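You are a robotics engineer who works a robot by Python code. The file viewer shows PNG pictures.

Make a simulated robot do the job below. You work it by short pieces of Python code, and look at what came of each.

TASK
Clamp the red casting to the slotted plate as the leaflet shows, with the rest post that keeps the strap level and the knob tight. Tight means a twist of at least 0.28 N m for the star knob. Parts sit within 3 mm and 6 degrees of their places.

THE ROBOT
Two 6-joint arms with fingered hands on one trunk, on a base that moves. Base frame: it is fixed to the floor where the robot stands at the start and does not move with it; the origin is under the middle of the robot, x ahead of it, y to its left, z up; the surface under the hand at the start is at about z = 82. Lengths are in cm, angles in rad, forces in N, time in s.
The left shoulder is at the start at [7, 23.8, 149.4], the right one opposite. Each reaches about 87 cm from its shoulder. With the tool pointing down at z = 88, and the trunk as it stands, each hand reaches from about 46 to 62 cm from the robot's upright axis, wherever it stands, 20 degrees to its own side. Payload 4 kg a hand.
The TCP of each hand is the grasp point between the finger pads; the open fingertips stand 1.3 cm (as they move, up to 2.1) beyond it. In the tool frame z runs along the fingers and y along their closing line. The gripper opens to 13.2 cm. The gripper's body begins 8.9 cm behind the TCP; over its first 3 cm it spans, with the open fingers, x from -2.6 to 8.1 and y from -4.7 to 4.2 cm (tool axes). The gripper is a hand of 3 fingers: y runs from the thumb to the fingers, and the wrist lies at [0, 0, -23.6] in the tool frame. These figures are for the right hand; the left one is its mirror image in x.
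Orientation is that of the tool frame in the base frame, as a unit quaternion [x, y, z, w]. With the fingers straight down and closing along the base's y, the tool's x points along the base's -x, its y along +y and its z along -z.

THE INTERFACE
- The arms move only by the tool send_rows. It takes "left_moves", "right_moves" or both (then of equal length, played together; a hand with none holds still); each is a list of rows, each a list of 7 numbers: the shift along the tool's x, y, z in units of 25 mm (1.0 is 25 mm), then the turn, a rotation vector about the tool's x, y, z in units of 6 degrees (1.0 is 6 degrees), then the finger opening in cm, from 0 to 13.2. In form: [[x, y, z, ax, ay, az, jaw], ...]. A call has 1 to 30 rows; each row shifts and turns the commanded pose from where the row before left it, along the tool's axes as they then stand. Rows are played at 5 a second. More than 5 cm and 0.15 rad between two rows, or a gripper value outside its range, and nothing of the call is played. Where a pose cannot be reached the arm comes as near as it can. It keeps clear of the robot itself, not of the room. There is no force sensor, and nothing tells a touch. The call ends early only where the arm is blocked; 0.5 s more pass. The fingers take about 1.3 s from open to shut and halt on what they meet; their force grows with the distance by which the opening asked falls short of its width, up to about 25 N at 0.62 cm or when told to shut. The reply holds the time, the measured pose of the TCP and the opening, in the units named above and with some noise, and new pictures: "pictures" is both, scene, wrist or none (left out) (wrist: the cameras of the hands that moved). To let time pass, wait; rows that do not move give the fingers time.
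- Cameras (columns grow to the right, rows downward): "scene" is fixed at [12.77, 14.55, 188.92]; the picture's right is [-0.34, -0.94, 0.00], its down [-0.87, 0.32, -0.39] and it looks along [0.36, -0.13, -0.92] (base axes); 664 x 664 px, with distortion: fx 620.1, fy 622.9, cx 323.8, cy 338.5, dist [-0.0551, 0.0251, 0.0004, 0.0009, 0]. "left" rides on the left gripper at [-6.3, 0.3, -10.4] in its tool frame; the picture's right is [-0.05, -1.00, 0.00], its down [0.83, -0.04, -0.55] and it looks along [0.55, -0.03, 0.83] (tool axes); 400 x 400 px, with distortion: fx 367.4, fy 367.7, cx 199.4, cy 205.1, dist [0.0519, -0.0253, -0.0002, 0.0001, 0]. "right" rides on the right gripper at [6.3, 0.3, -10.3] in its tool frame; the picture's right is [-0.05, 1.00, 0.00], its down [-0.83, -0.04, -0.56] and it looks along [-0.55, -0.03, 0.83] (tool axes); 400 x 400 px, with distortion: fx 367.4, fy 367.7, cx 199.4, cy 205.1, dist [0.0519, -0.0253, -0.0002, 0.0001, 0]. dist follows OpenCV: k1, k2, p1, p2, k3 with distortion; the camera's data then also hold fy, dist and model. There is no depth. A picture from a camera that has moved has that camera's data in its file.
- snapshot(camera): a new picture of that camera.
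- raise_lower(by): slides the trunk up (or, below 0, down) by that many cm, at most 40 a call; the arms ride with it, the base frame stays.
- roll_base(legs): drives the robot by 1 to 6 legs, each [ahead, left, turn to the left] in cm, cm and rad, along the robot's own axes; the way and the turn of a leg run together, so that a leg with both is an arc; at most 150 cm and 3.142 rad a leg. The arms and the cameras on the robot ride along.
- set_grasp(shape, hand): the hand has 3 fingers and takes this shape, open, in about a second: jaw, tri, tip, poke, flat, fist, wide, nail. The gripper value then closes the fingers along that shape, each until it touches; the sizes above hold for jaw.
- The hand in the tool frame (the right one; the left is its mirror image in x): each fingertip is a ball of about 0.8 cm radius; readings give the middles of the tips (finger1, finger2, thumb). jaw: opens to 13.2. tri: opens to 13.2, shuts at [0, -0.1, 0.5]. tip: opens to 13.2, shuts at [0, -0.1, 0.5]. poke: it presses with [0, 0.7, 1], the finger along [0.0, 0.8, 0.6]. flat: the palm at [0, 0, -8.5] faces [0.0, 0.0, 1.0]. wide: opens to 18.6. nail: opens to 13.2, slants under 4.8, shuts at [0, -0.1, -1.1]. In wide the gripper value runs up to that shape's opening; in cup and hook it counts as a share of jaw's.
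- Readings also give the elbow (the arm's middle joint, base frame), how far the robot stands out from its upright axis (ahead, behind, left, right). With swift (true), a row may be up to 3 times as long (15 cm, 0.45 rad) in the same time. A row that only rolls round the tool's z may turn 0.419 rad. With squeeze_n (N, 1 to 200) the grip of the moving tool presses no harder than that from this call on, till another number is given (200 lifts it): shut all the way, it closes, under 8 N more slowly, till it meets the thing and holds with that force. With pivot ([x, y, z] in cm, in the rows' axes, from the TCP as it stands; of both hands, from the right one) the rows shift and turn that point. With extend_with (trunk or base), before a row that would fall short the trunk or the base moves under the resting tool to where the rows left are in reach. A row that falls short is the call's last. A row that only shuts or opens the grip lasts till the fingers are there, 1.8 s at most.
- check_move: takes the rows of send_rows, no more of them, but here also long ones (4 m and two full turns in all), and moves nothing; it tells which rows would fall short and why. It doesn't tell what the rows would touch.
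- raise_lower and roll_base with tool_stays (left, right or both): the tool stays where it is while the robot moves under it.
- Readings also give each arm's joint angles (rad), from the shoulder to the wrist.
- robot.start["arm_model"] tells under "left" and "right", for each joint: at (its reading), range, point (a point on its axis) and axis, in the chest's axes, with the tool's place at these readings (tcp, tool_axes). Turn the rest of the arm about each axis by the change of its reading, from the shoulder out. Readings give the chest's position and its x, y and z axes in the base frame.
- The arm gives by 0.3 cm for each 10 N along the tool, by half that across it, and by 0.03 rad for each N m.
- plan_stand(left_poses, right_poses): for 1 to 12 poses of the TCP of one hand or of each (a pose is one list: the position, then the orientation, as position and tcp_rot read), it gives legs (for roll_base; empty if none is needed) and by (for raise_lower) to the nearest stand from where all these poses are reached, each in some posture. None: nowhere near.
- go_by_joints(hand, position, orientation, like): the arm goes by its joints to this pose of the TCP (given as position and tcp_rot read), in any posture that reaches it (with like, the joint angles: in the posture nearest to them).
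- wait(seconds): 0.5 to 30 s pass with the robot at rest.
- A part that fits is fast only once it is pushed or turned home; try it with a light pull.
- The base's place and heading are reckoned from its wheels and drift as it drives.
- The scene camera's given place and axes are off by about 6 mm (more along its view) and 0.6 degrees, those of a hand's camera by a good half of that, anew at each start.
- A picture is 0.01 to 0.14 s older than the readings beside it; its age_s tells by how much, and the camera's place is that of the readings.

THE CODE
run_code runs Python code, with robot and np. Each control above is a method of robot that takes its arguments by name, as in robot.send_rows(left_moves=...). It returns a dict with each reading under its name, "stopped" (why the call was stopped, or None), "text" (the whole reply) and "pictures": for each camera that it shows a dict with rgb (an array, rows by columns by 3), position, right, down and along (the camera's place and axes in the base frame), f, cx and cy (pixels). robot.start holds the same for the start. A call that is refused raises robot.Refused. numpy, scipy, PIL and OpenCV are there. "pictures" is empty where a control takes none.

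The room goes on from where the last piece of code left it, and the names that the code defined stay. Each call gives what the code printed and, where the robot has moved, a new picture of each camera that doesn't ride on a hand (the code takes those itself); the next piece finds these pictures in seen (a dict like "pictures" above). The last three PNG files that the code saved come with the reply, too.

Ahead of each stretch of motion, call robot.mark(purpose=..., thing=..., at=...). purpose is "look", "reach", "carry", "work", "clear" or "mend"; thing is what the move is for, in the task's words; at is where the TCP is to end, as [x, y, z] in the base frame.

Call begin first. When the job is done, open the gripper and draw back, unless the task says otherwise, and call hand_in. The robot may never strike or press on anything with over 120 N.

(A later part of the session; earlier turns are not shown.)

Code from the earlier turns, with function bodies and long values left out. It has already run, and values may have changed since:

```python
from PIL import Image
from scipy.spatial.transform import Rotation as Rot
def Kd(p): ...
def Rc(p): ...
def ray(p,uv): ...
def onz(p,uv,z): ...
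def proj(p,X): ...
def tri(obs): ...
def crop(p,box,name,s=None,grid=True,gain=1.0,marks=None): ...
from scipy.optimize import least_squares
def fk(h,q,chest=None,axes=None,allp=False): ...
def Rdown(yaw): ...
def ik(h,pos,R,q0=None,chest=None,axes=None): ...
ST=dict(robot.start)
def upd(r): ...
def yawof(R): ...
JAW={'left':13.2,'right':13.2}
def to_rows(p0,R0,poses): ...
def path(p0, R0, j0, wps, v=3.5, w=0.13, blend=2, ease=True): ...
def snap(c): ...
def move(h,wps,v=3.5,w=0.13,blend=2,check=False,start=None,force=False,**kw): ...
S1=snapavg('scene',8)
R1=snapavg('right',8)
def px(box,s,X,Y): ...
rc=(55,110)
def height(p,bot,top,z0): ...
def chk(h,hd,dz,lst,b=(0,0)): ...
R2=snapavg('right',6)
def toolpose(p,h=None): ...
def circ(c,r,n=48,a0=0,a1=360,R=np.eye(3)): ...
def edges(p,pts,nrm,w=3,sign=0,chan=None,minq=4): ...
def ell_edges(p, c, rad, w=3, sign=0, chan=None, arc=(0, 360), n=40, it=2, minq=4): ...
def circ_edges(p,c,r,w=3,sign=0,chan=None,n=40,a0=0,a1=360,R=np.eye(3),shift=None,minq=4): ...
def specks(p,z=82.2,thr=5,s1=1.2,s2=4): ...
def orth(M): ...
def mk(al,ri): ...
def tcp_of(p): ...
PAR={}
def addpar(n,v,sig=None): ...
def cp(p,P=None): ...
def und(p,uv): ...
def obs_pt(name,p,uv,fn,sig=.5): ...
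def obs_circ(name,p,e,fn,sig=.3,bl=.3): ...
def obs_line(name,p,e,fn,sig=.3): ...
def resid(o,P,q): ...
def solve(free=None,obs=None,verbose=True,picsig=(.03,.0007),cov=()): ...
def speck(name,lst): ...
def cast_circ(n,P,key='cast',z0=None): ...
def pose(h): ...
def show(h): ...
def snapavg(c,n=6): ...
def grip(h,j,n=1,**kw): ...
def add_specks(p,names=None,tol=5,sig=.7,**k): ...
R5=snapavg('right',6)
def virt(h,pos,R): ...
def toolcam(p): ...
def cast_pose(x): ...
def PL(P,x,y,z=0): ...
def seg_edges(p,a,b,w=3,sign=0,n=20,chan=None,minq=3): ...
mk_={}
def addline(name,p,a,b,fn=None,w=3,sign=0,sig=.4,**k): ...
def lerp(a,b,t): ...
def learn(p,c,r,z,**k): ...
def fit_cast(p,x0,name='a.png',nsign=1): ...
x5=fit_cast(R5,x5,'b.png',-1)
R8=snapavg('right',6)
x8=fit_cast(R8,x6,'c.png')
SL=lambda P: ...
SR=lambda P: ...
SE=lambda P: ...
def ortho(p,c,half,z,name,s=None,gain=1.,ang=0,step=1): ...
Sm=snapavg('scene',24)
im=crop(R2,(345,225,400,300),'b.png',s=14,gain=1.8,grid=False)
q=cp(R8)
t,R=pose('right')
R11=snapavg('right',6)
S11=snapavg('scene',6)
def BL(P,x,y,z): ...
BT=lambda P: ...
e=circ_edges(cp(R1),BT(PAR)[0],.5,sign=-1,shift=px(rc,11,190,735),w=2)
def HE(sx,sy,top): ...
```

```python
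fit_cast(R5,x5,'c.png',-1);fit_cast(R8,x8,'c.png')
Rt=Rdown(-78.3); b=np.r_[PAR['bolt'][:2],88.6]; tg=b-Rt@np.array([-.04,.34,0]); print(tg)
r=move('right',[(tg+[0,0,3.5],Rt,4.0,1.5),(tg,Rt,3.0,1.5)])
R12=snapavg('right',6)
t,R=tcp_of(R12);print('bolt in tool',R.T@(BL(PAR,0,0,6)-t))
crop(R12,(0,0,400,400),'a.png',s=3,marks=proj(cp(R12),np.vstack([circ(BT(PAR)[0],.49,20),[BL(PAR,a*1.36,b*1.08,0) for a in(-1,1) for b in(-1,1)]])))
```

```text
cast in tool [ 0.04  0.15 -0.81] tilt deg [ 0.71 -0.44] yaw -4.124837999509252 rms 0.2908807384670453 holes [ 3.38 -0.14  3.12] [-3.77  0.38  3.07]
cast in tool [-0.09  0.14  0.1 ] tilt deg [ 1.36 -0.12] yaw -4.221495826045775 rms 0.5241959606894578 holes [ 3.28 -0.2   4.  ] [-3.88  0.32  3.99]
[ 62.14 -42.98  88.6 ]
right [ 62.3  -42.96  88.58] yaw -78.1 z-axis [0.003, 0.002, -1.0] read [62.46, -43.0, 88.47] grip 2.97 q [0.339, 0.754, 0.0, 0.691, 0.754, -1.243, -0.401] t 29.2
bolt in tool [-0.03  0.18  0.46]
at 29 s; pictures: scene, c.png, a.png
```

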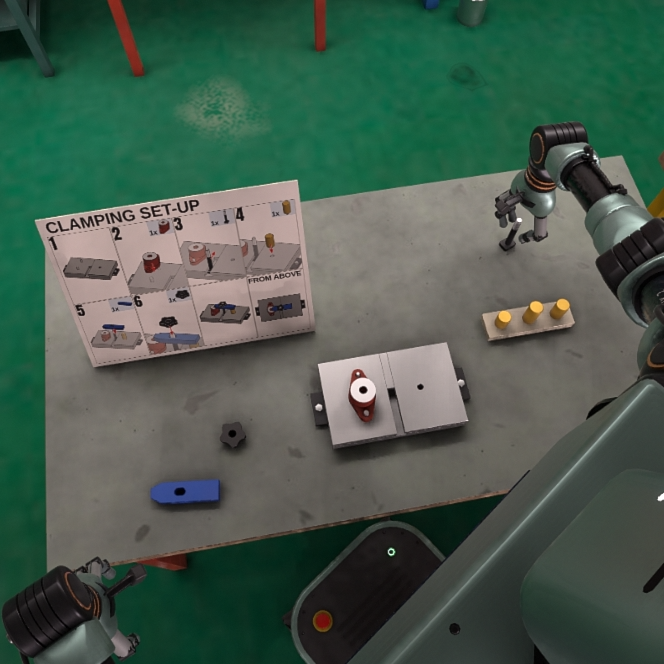

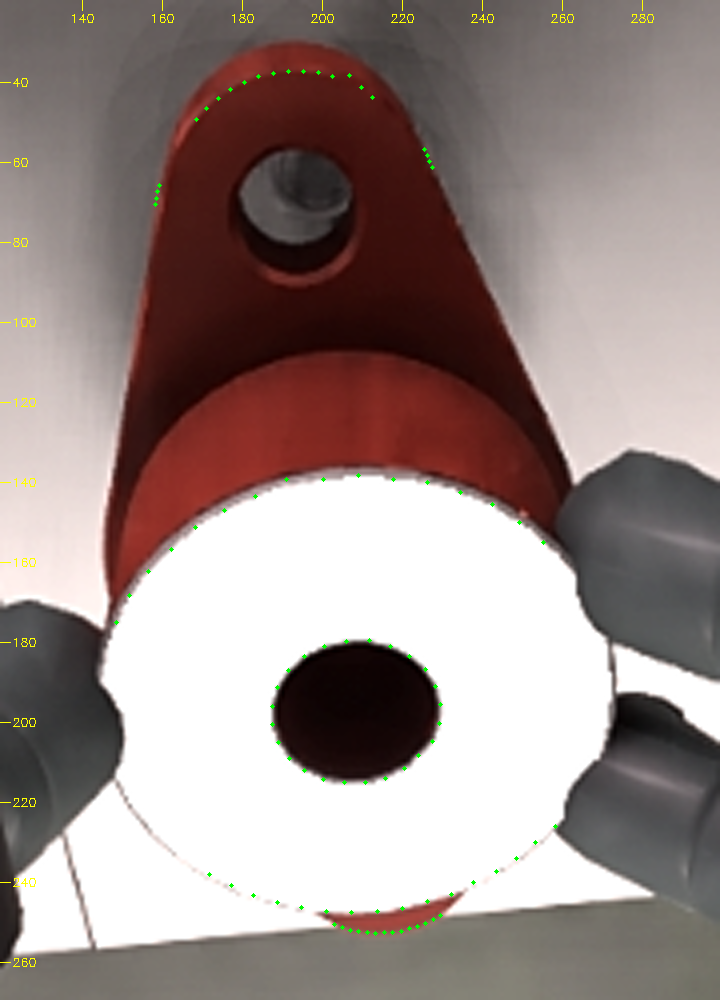

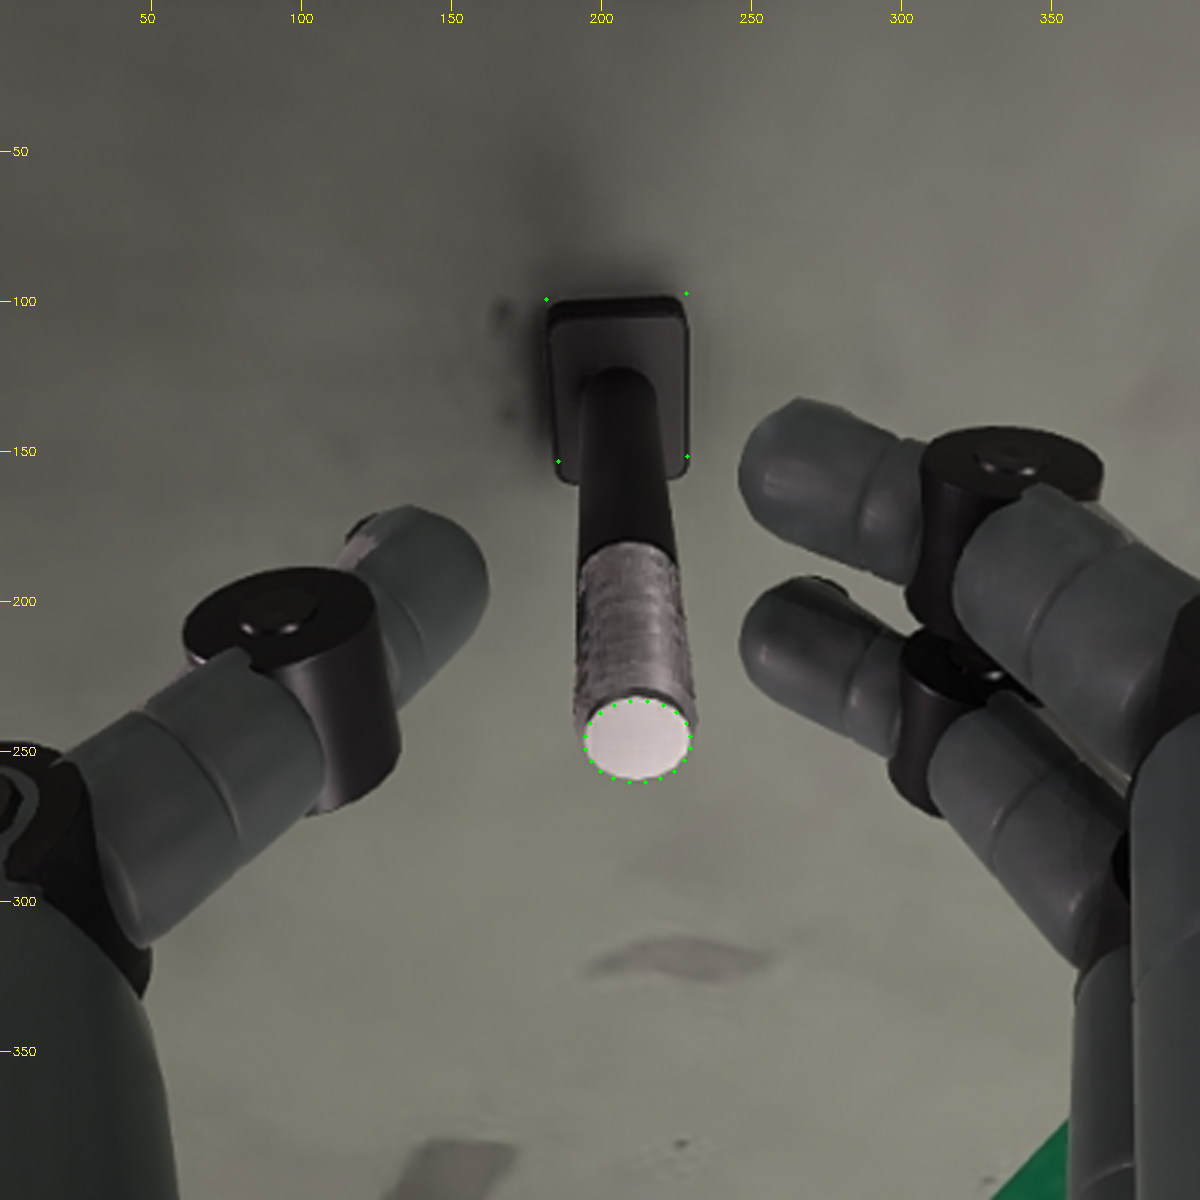

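```python
r=upd(robot.send_rows(right_moves=[[0,-.18/2.5,0,0,0,0,2.2],[0,0,0,0,0,0,1.5],[0,0,0,0,0,0,0]],squeeze_n=20));JAW['right']=0;show('right');print(ST['right_fingertips'])
R13=snapavg('right',6)
crop(R13,(100,60,320,300),'a.png',s=5,gain=1.4,marks=proj(cp(R13),np.vstack([circ(BT(PAR)[0],.49,20),[BL(PAR,a*1.36,b*1.08,0) for a in(-1,1) for b in(-1,1)]])))
```

```text
right [ 62.11 -43.03  88.7 ] yaw -78.1 z-axis [0.004, 0.002, -1.0] read [62.28, -42.96, 88.64] grip 0.6 q [0.321, 0.759, 0.0, 0.712, 0.763, -1.246, -0.393] t 31.1
[[1.12, 0.28, 0.12], [-1.24, 0.42, 0.16], [0.0, -0.24, -0.12]]
at 31 s; pictures: scene, a.png
```

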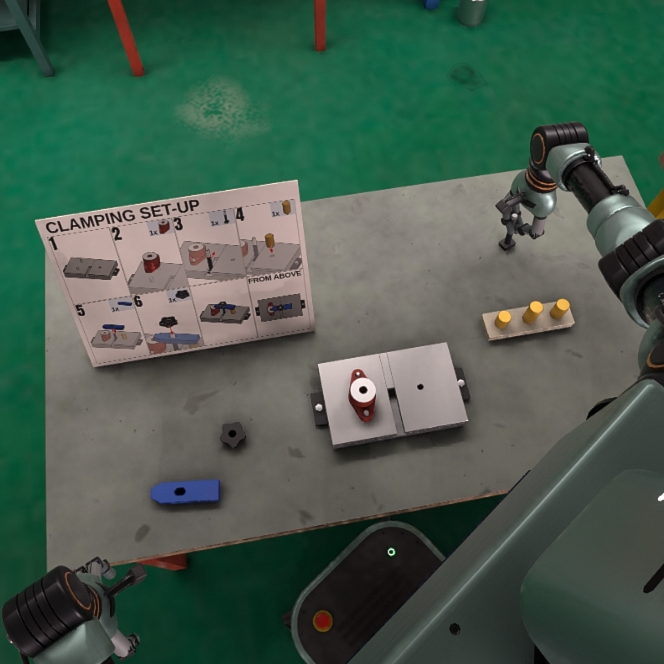

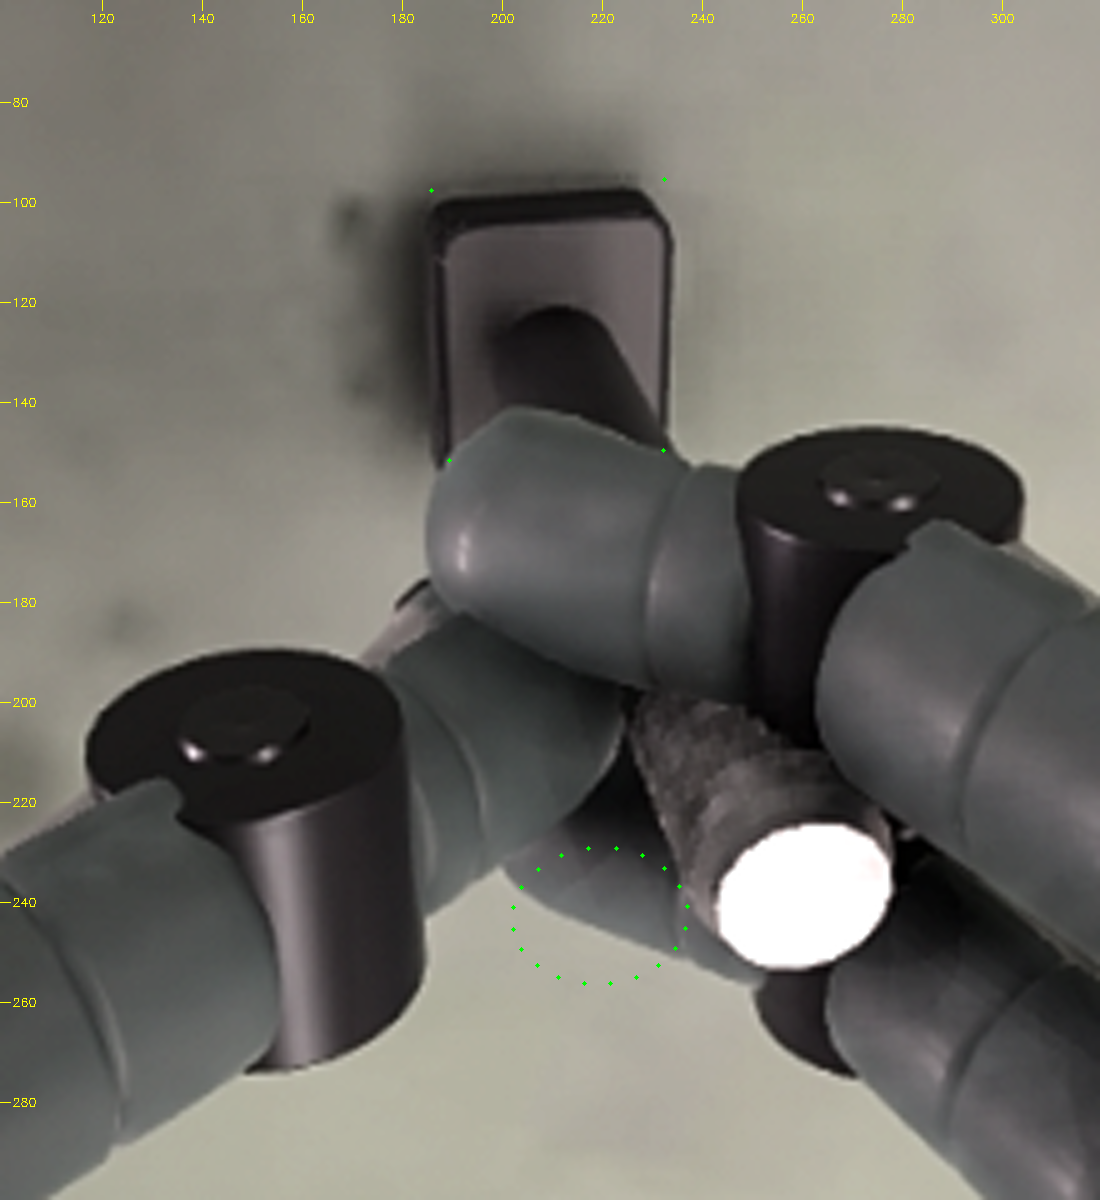

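```python
def bolt_pose(x):  # x[:3]: centre of head's underside in tool frame; bolt frame: z up the shank, x ahead
    return np.array(x[:3]),Rot.from_rotvec([x[3],x[4],0]).as_matrix()@Rot.from_rotvec([0,0,x[5]]).as_matrix()@np.diag([-1.,1,-1])
BD=dict(L=9.0,rt=.49,hx=1.27,hy=1.0,t=.85,hyo=1.09,rs=.6,hx0=1.33)
def line3_edges(q,a,b,out,w,sign,n=10,minq=1.2,chan=None):
    P=np.array(a)+np.linspace(0,1,n)[:,None]*(np.array(b)-a); u=proj(q,P); d=u[-1]-u[0]; nr=np.array([-d[1],d[0]])
    if nr@(proj(q,P[0]+out*.1)-u[0])<0: nr=-nr
    return edges(q,u,[nr]*n,w,sign,chan,minq)
def res_c(q,e,C,N,r):
    if len(e)==0: return np.zeros(0)
    v=und(q,e)@q['R'].T; t=((C-q['position'])@N)/(v@N); return (np.linalg.norm(q['position']+v*t[:,None]-C,axis=1)-r)*q['f']/t
def res_l(q,e,a,b):
    if len(e)==0: return np.zeros(0)
    n=np.cross((a-q['position'])@q['R'],(b-q['position'])@q['R']); return und(q,e)@n/np.linalg.norm(n[:2])*q['f']
def bolt_feats(q,x,w,D):
    c,R=bolt_pose(x); T=lambda *v:c+R@np.array(v,float); F={}
    F['top']=circ_edges(q,T(0,0,D['L']),D['rt'],w=w,sign=-1,R=R,n=24,minq=3)
    w=min(w,2.5)
    F['n']=line3_edges(q,T(-D['hx'],-.7,D['t']),T(-D['hx'],.7,D['t']),-R[:,0],w,-1)
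    F['l']=line3_edges(q,T(-.9,D['hy'],D['t']),T(.1,D['hy'],D['t']),R[:,1],w,-1)
    F['r']=line3_edges(q,T(-.9,-D['hy'],D['t']),T(.1,-D['hy'],D['t']),-R[:,1],w,-1)
    F['s']=circ_edges(q,T(0,0,D['t']),D['rs'],w=w,sign=1,R=R,n=12,a0=125,a1=225,minq=1.2)
    return F
def bolt_res(q,F,x,D):
    c,R=bolt_pose(x); T=lambda *v:c+R@np.array(v,float)
    return np.r_[res_c(q,F['top'],T(0,0,D['L']),R[:,2],D['rt']),res_l(q,F['n'],T(-D['hx'],-1,D['t']),T(-D['hx'],1,D['t'])),res_l(q,F['l'],T(-1,D['hy'],D['t']),T(1,D['hy'],D['t'])),res_l(q,F['r'],T(-1,-D['hy'],D['t']),T(1,-D['hy'],D['t'])),res_c(q,F['s'],T(0,0,D['t']),R[:,2],D['rs'])*.5]
def fit_bolt(p,x0,name='a.png',ws=(5,3,2),xg=None):
    q=toolcam(p); x=np.array(x0,float)
    for w in ws:
        F=bolt_feats(q,x,w,BD)
        def f(y):
            r=bolt_res(q,F,y[:6],dict(BD,rt=BD['rt']+y[6]))/.4
            c,R=bolt_pose(y); g=c+R[:,2]*(-c[2]/R[2,2])
            return np.r_[r,y[6]/.003,0 if xg is None else (g[0]-xg)/.01]
        s=least_squares(f,np.r_[x,0],loss='soft_l1'); x=s.x[:6]
    c,R=bolt_pose(x); g=c+R[:,2]*(-c[2]/R[2,2])
    if name: crop(p,(130,60,310,290),name,s=5,gain=1.5,marks=np.vstack([e for e in F.values() if len(e)]))
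    print('head',c,'tilt',np.degrees(x[3:5]),'yaw %.1f'%np.degrees(x[5]),'grip pt',g,'rms %.2f'%(np.sqrt(np.mean(s.fun**2))*.4)); return x
t,R=tcp_of(R12); c=R.T@(BL(PAR,0,0,0)-t); Rb=R.T@Rot.from_euler('z',PAR['bolt'][2]).as_matrix()
xb=least_squares(lambda y:(bolt_pose(np.r_[c,y])[1]-Rb).ravel(),[0,0,0]).x; xb=np.r_[c,xb];print(xb)
q=toolcam(R12)
for it in range(2):
    F=bolt_feats(q,xb,2.5,BD); ks=['rt','hx','hy','rs','t','L']
    s=least_squares(lambda y:np.r_[bolt_res(q,F,np.r_[xb[0],xb[1]+y[6],xb[2:]],dict(BD,**dict(zip(ks,y)))),(y[3]-.6)*100],[BD[k] for k in ks]+[0],loss='soft_l1',f_scale=.4); BD.update(zip(ks,s.x));print(np.round(s.x,3).tolist(),np.abs(s.fun).mean())
xb12=fit_bolt(R12,xb,'b.png')
xb13=fit_bolt(R13,[0,.4,6.5,np.radians(7),0,0],'a.png')
```

```text
[-0.04  0.16  6.46  0.   -0.    0.01]
[0.488, 1.341, 0.979, 0.6, 0.952, 8.954, -0.01] 0.13254750963589332
[0.488, 1.341, 0.979, 0.6, 0.952, 8.955, -0.011] 0.13658694955662265
head [-0.05  0.14  6.46] tilt [ 0.25 -0.12] yaw 1.1 grip pt [-0.03  0.16  0.  ] rms 0.15
head [0.   0.21 6.38] tilt [ 8.43 -0.81] yaw 2.2 grip pt [0.1  1.15 0.  ] rms 0.12
at 31 s; pictures: b.png, a.png
```

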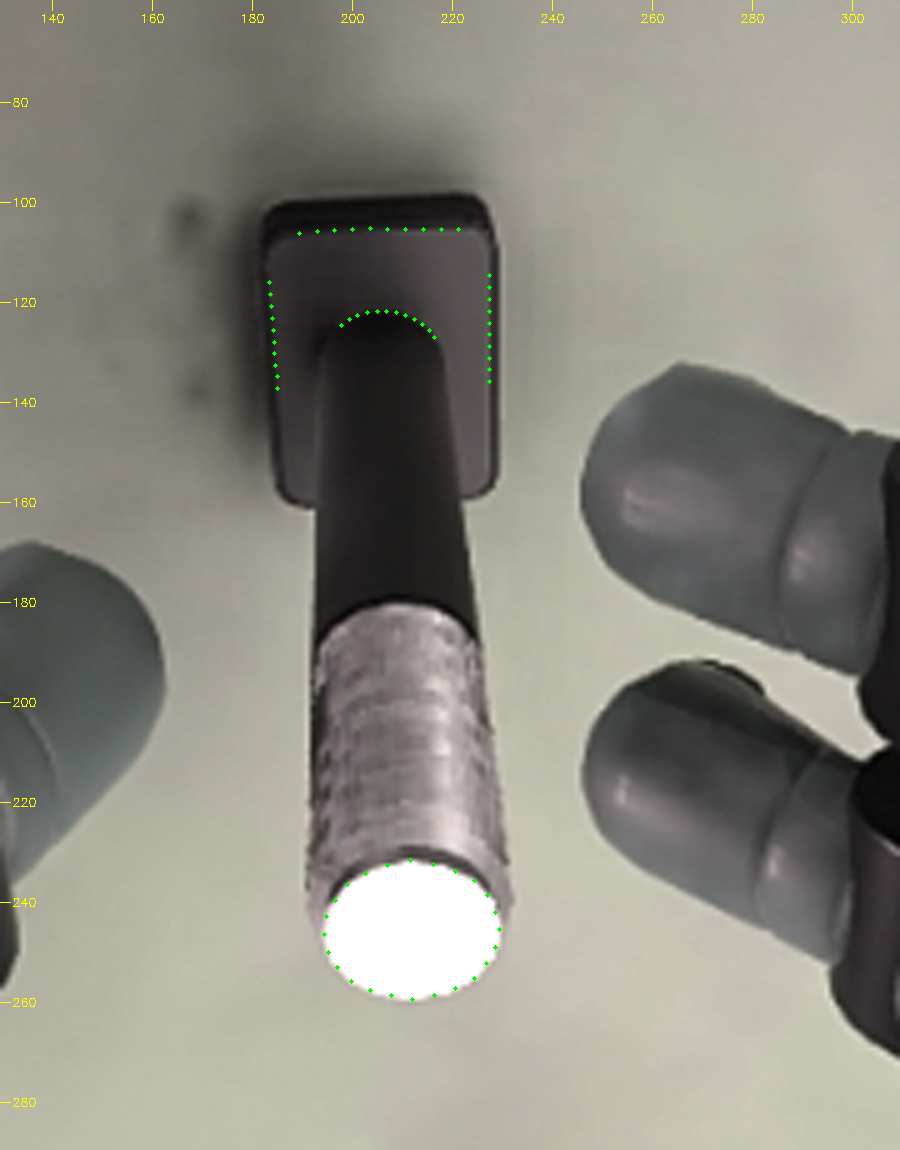

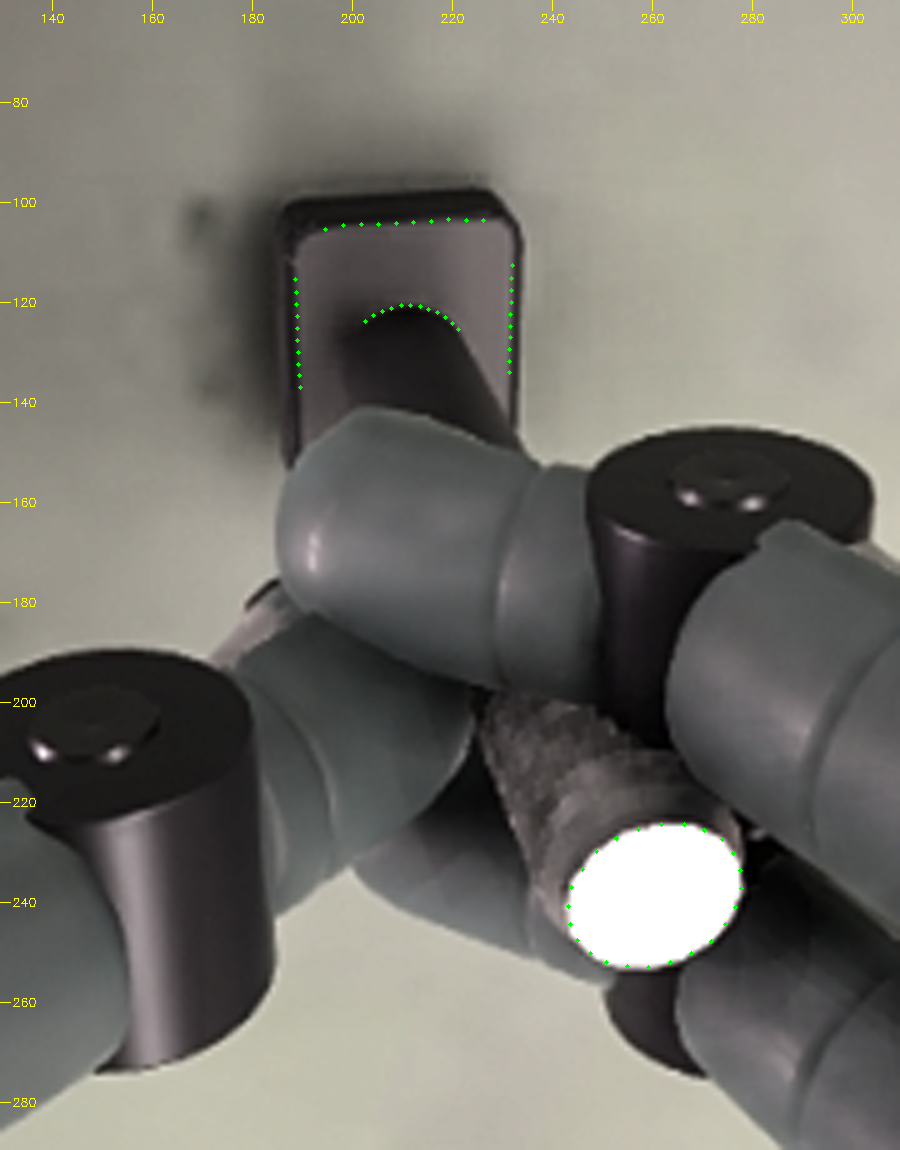

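```python
robot.mark(purpose='carry',thing='T-bolt',at=[41,-8.5,90])
t,R=pose('right')
r=move('right',[(t+[0,0,2],R,0,.7)],blend=1)
R14=snapavg('right',6);print(ST['right_fingertips'])
xb14=fit_bolt(R14,xb13,'a.png')
crop(R14,(0,0,400,400),'b.png',s=2)
```

```text
right [ 62.14 -42.92  90.52] yaw -78.1 z-axis [0.002, 0.001, -1.0] read [62.33, -43.01, 90.59] grip 0.0 q [0.265, 0.798, 0.0, 0.827, 0.801, -1.3, -0.337] t 32.4
[[1.16, -0.13, 0.21], [-1.19, 0.4, 0.25], [-0.04, 0.01, -0.1]]
head [-0.19  0.16  6.39] tilt [ 9.54 -1.79] yaw 4.9 grip pt [0.01 1.23 0.  ] rms 0.26
at 32 s; pictures: scene, a.png, b.png
```

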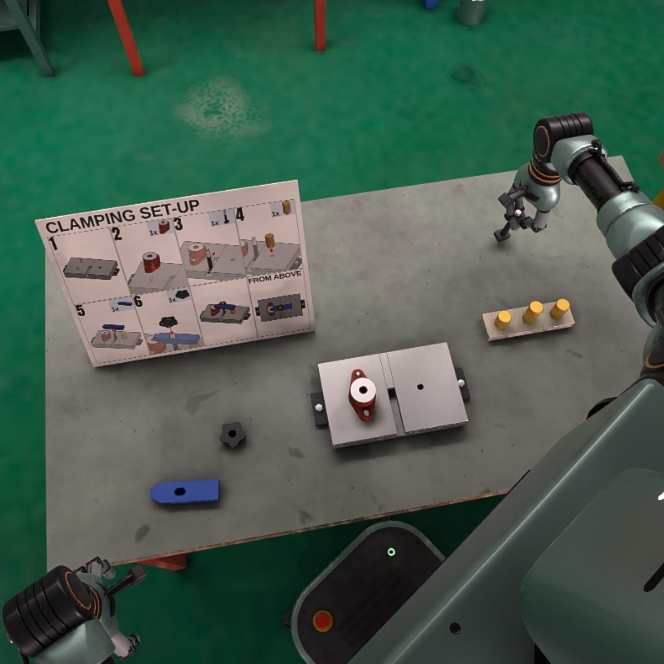

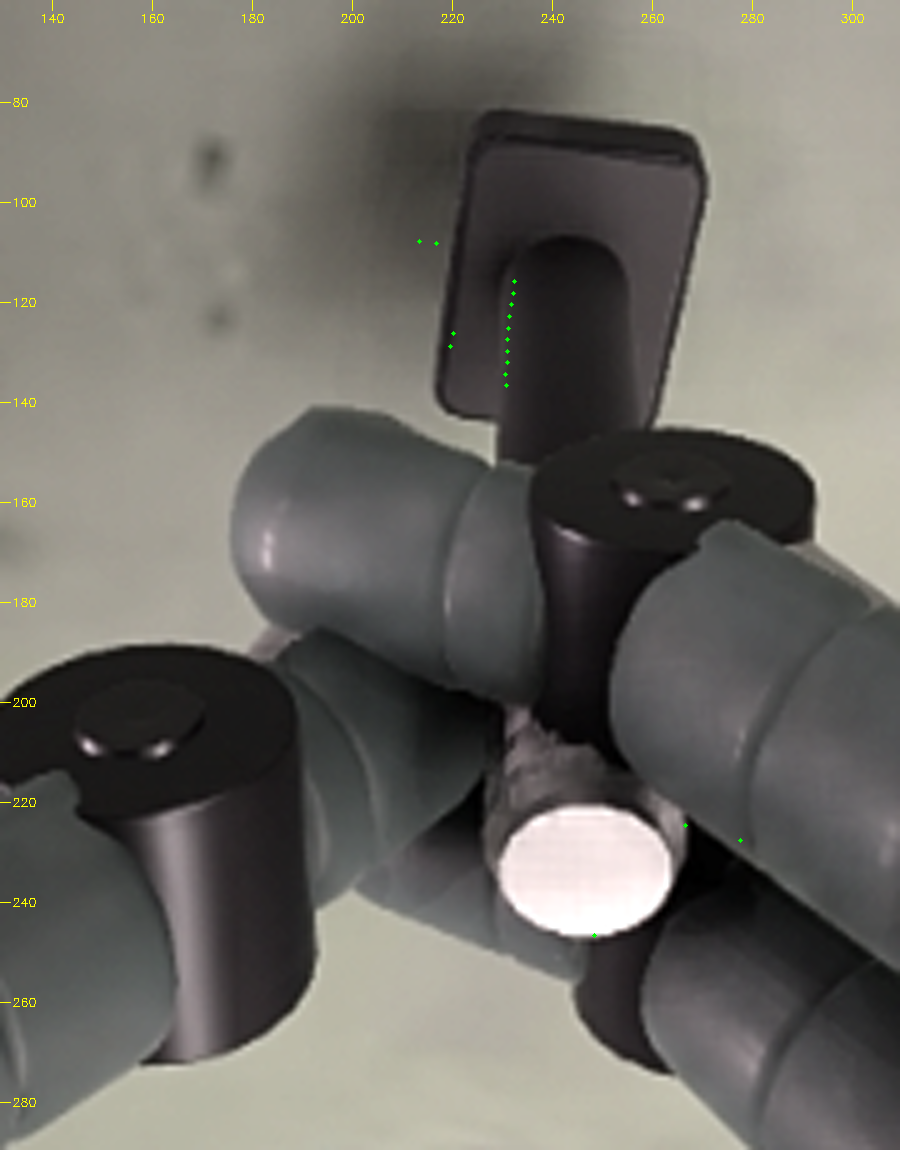

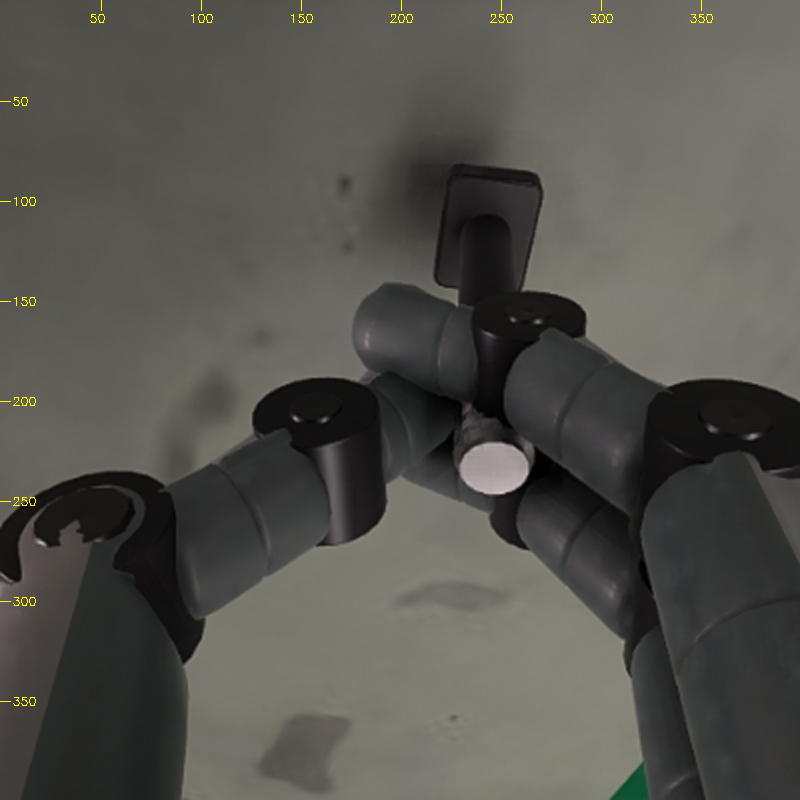

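```python
def init_bolt(p,top,base,yaw=0):
    q=toolcam(p)
    def f(y):
        c,R=bolt_pose(np.r_[y,yaw]); return np.r_[proj(q,c+R@[0,0,BD['L']])-top,proj(q,c+R@[0,0,BD['t']])-base,(c[2]-6.5)]
    return np.r_[least_squares(f,[0,1,6.5,0,0]).x,yaw]
x=init_bolt(R14,(246.5,233.5),(243.5,118),np.radians(10))
xb14=fit_bolt(R14,x,'a.png')
R15=snapavg('right',4);xb15=fit_bolt(R15,xb14,None)
S15=snapavg('scene',6)
t,R=tcp_of(R15);c,Rb=bolt_pose(xb15);print('world head',t+R@c,'axis',R@Rb[:,2])
crop(S15,(480,180,560,260),'b.png',s=12,gain=1.3,marks=proj(cp(S15),[t+R@(c+Rb@v) for v in [(0,0,8.95)]+[(a*1.35,b*1.08,.9) for a in(-1,1) for b in(-1,1)]]))
```

```text
head [0.5  1.92 6.8 ] tilt [-4.74  2.95] yaw 9.4 grip pt [0.15 1.36 0.  ] rms 0.15
head [0.5  1.92 6.8 ] tilt [-4.74  2.95] yaw 9.4 grip pt [0.15 1.36 0.  ] rms 0.15
world head [ 63.93 -42.02  83.73] axis [-0.07 -0.07  1.  ]
at 32 s; pictures: a.png, b.png
```

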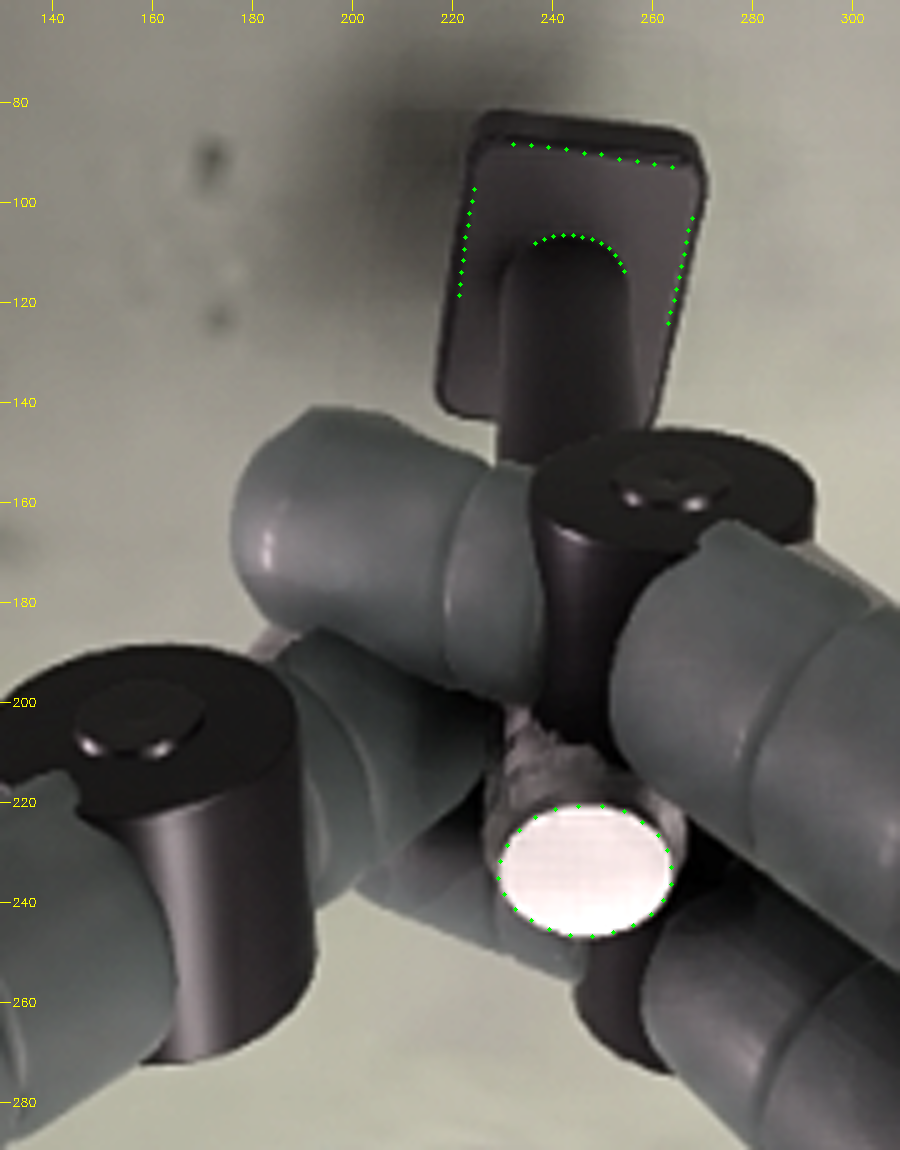

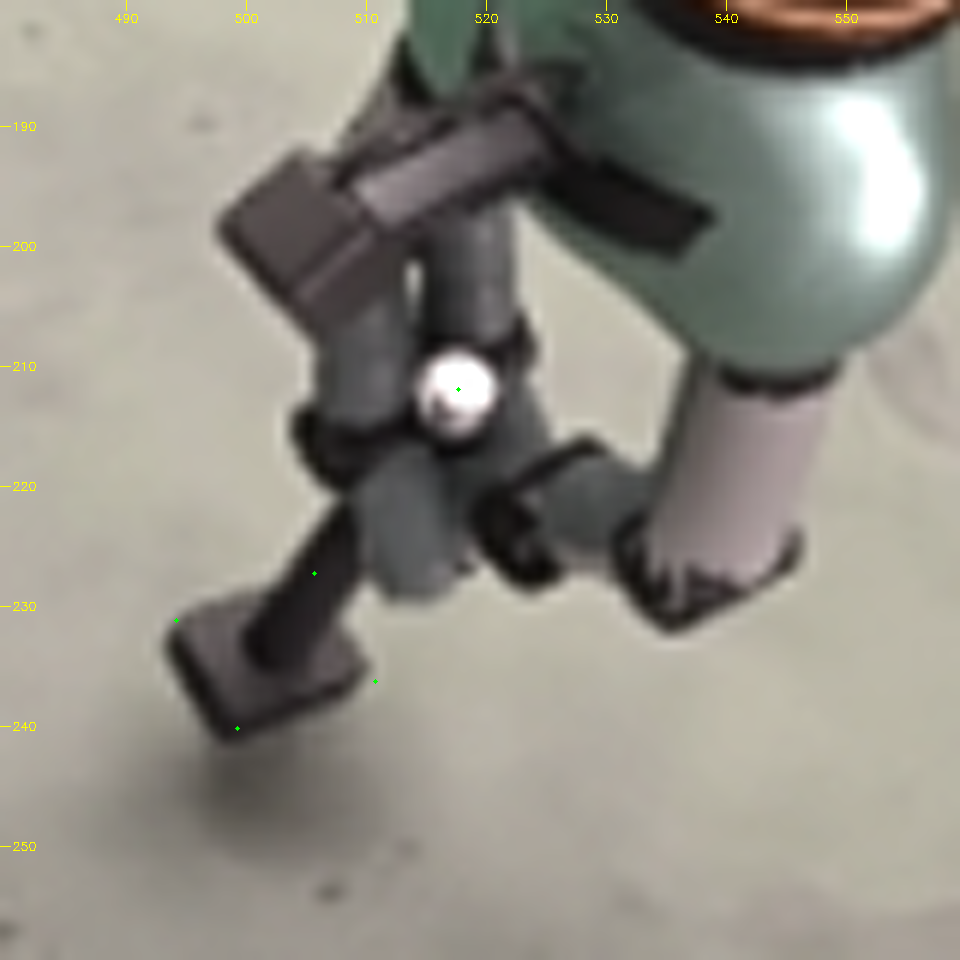

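```python
def hand_for_bolt(x,W,yaw):
    c,Rb=bolt_pose(x); R=Rot.from_euler('z',yaw,degrees=True).as_matrix()@Rb.T; return np.array(W)-R@c,R
pyaw=np.degrees(PAR['plate'][3])
pA,RA=hand_for_bolt(xb15,PL(PAR,-9,-4.5,1.2),pyaw)
print(pA,proj(virt('right',pA,RA),[PL(PAR,-7.5,y,z) for y in(-1.2,1.2) for z in(0,-3.1)]))
A=np.array(ST['chest axes']).T
for W in [PL(PAR,-9,-4.5,1.2),PL(PAR,-9.6,0,-1.9),PL(PAR,0,0,-1.9)]:
    p_,R_=hand_for_bolt(xb15,W,pyaw); print(p_,ik('right',p_,R_,q0=[0,0,0,1.8,0,-1.6,-1],chest=ST['chest position'],axes=A))
p1,R1_=hand_for_bolt(xb15,(62.5,-40.5,86.2),-82)
p2,R2_=hand_for_bolt(xb15,(47,-25.5,86.8),-45)
r=move('right',[(p1,R1_,0,1.5),(p2,R2_,0),(pA,RA,0)],v=2.8,w=.1,blend=3)
R16=snapavg('right',6);print(ST['right_fingertips'])
xb16=fit_bolt(R16,xb15,'b.png')
crop(R16,(0,0,400,400),'a.png',s=3)
```

```text
[ 31.59 -12.71  93.35] [[298.72 137.47]
 [291.68 114.11]
 [344.15 143.36]
 [331.94 119.31]]
[ 31.59 -12.71  93.35] (array([-0.57, -0.14,  0.  ,  2.23, -0.22, -1.64, -1.26]), np.float64(3.6869633983459625e-12))
[31.78 -8.17 90.25] (array([-0.51, -0.33,  0.  ,  2.07, -0.38, -1.51, -1.32]), np.float64(3.206116006526148e-14))
[41.24 -9.83 90.25] (array([-0.24, -0.04,  0.  ,  1.91, -0.14, -1.65, -1.19]), np.float64(2.772630282509172e-10))
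right [ 31.78 -12.9   93.24] yaw -1.0 z-axis [0.053, -0.082, -0.995] read [31.86, -12.77, 93.16] grip 0.0 q [-0.571, -0.124, 0.0, 2.229, -0.201, -1.63, -1.241] t 37.4
[[1.23, -0.16, 0.11], [-1.19, 0.4, 0.25], [0.1, 0.17, 0.01]]
head [0.89 2.04 6.9 ] tilt [-5.64  5.93] yaw 1.4 grip pt [0.17 1.35 0.  ] rms 0.38
at 37 s; pictures: scene, b.png, a.png
```

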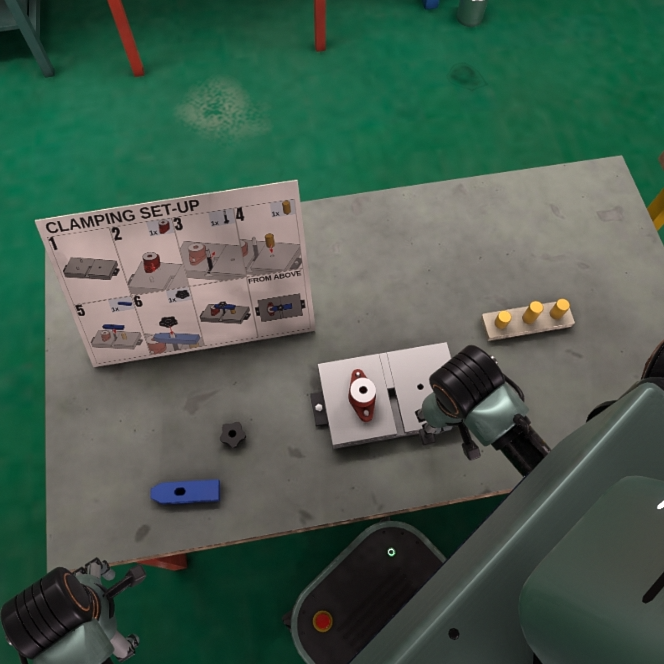

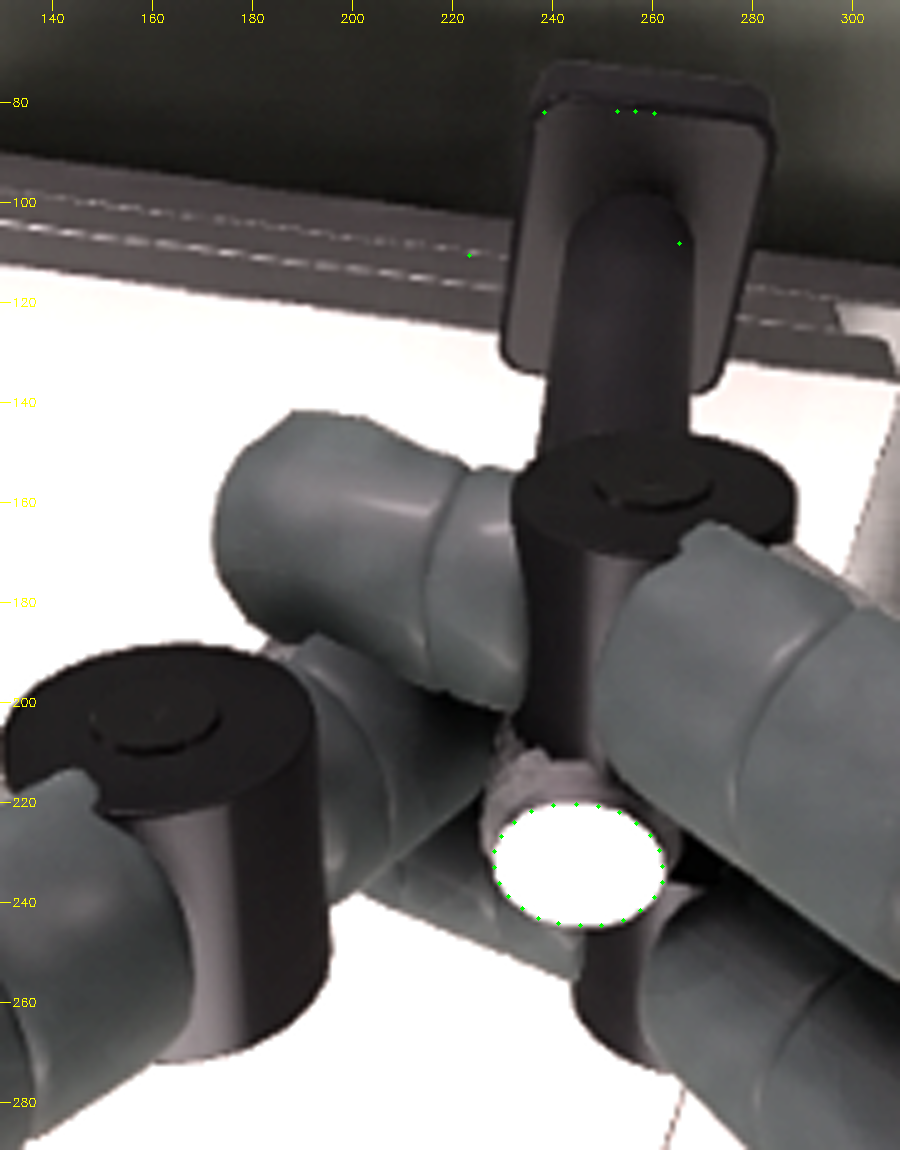

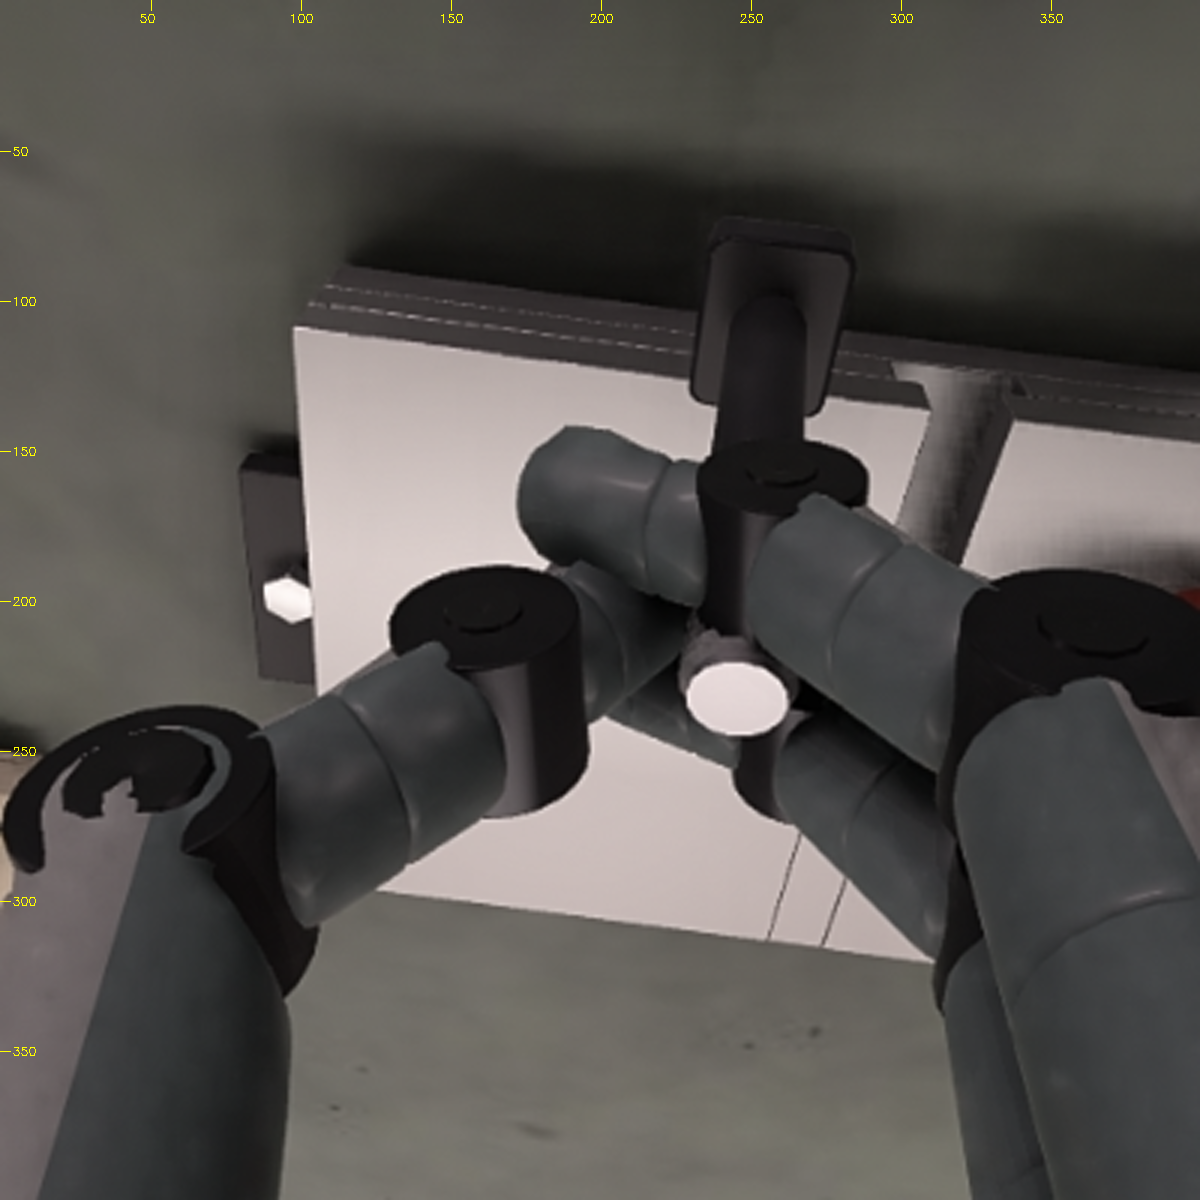

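```python
x=init_bolt(R16,(245.3,232),(256.5,109),np.radians(10))
xb16=fit_bolt(R16,x,'b.png')
crop(R16,(280,105,360,160),'a.png',s=14,gain=1.8)
addline('near',R16,(101,108.7),(226,125),w=3,sign=1);addline('near',R16,(278,131.7),(307,135.6),w=3,sign=1);addline('near',R16,(341,140),(397,146.5),w=3,sign=1)
addline('right',R16,(97.7,112),(104.8,226),w=3,sign=-1)
addline('far',R16,(130,297),(305,319.5),w=3,sign=-1)
addline('SL',R16,(337.3,141),(322,183),fn=SL,w=3,sign=-1,sig=.6);addline('SR',R16,(309,138),(299,172),fn=SR,w=3,sign=1,sig=.6)
add_specks(R16,thr=2.5)
solve(cov=['cam_right','ses0','ztab','plate','pdim','slot','hole'])
crop(R16,(0,0,400,400),'c.png',s=2,marks=np.vstack(mk_[id(R16)]))
```

```text
head [1.11 2.57 6.66] tilt [-9.24  6.57] yaw 7.6 grip pt [0.33 1.48 0.  ] rms 0.19
s9 [-0.5 -0.1]; s10 [-0.8  0.1]; 
chi2 95.7281373655521 1387
  res s11 right [16] 0.83
cam_right [-0.1836, -0.0741, -0.3436, 0.006, 0.0025, 0.0002] +- [0.033, 0.099, 0.143, 0.001, 0.001, 0.001]
ses0 [0.1036, -0.0343, -0.0064] +- [0.07, 0.126, 0.002]
ztab [82.258] +- [0.174]
plate [41.145, -8.516, 85.305, -0.173] +- [0.03, 0.029, 0.177, 0.001]
pdim [7.505, 11.973, 0.7] +- [0.015, 0.022, 0.2]
slot [0.001, 0.721, 0.709] +- [0.015, 0.008, 0.03]
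hole [-0.041, -5.204, 0.515] +- [0.037, 0.036, 0.057]
at 37 s; pictures: b.png, a.png, c.png
```

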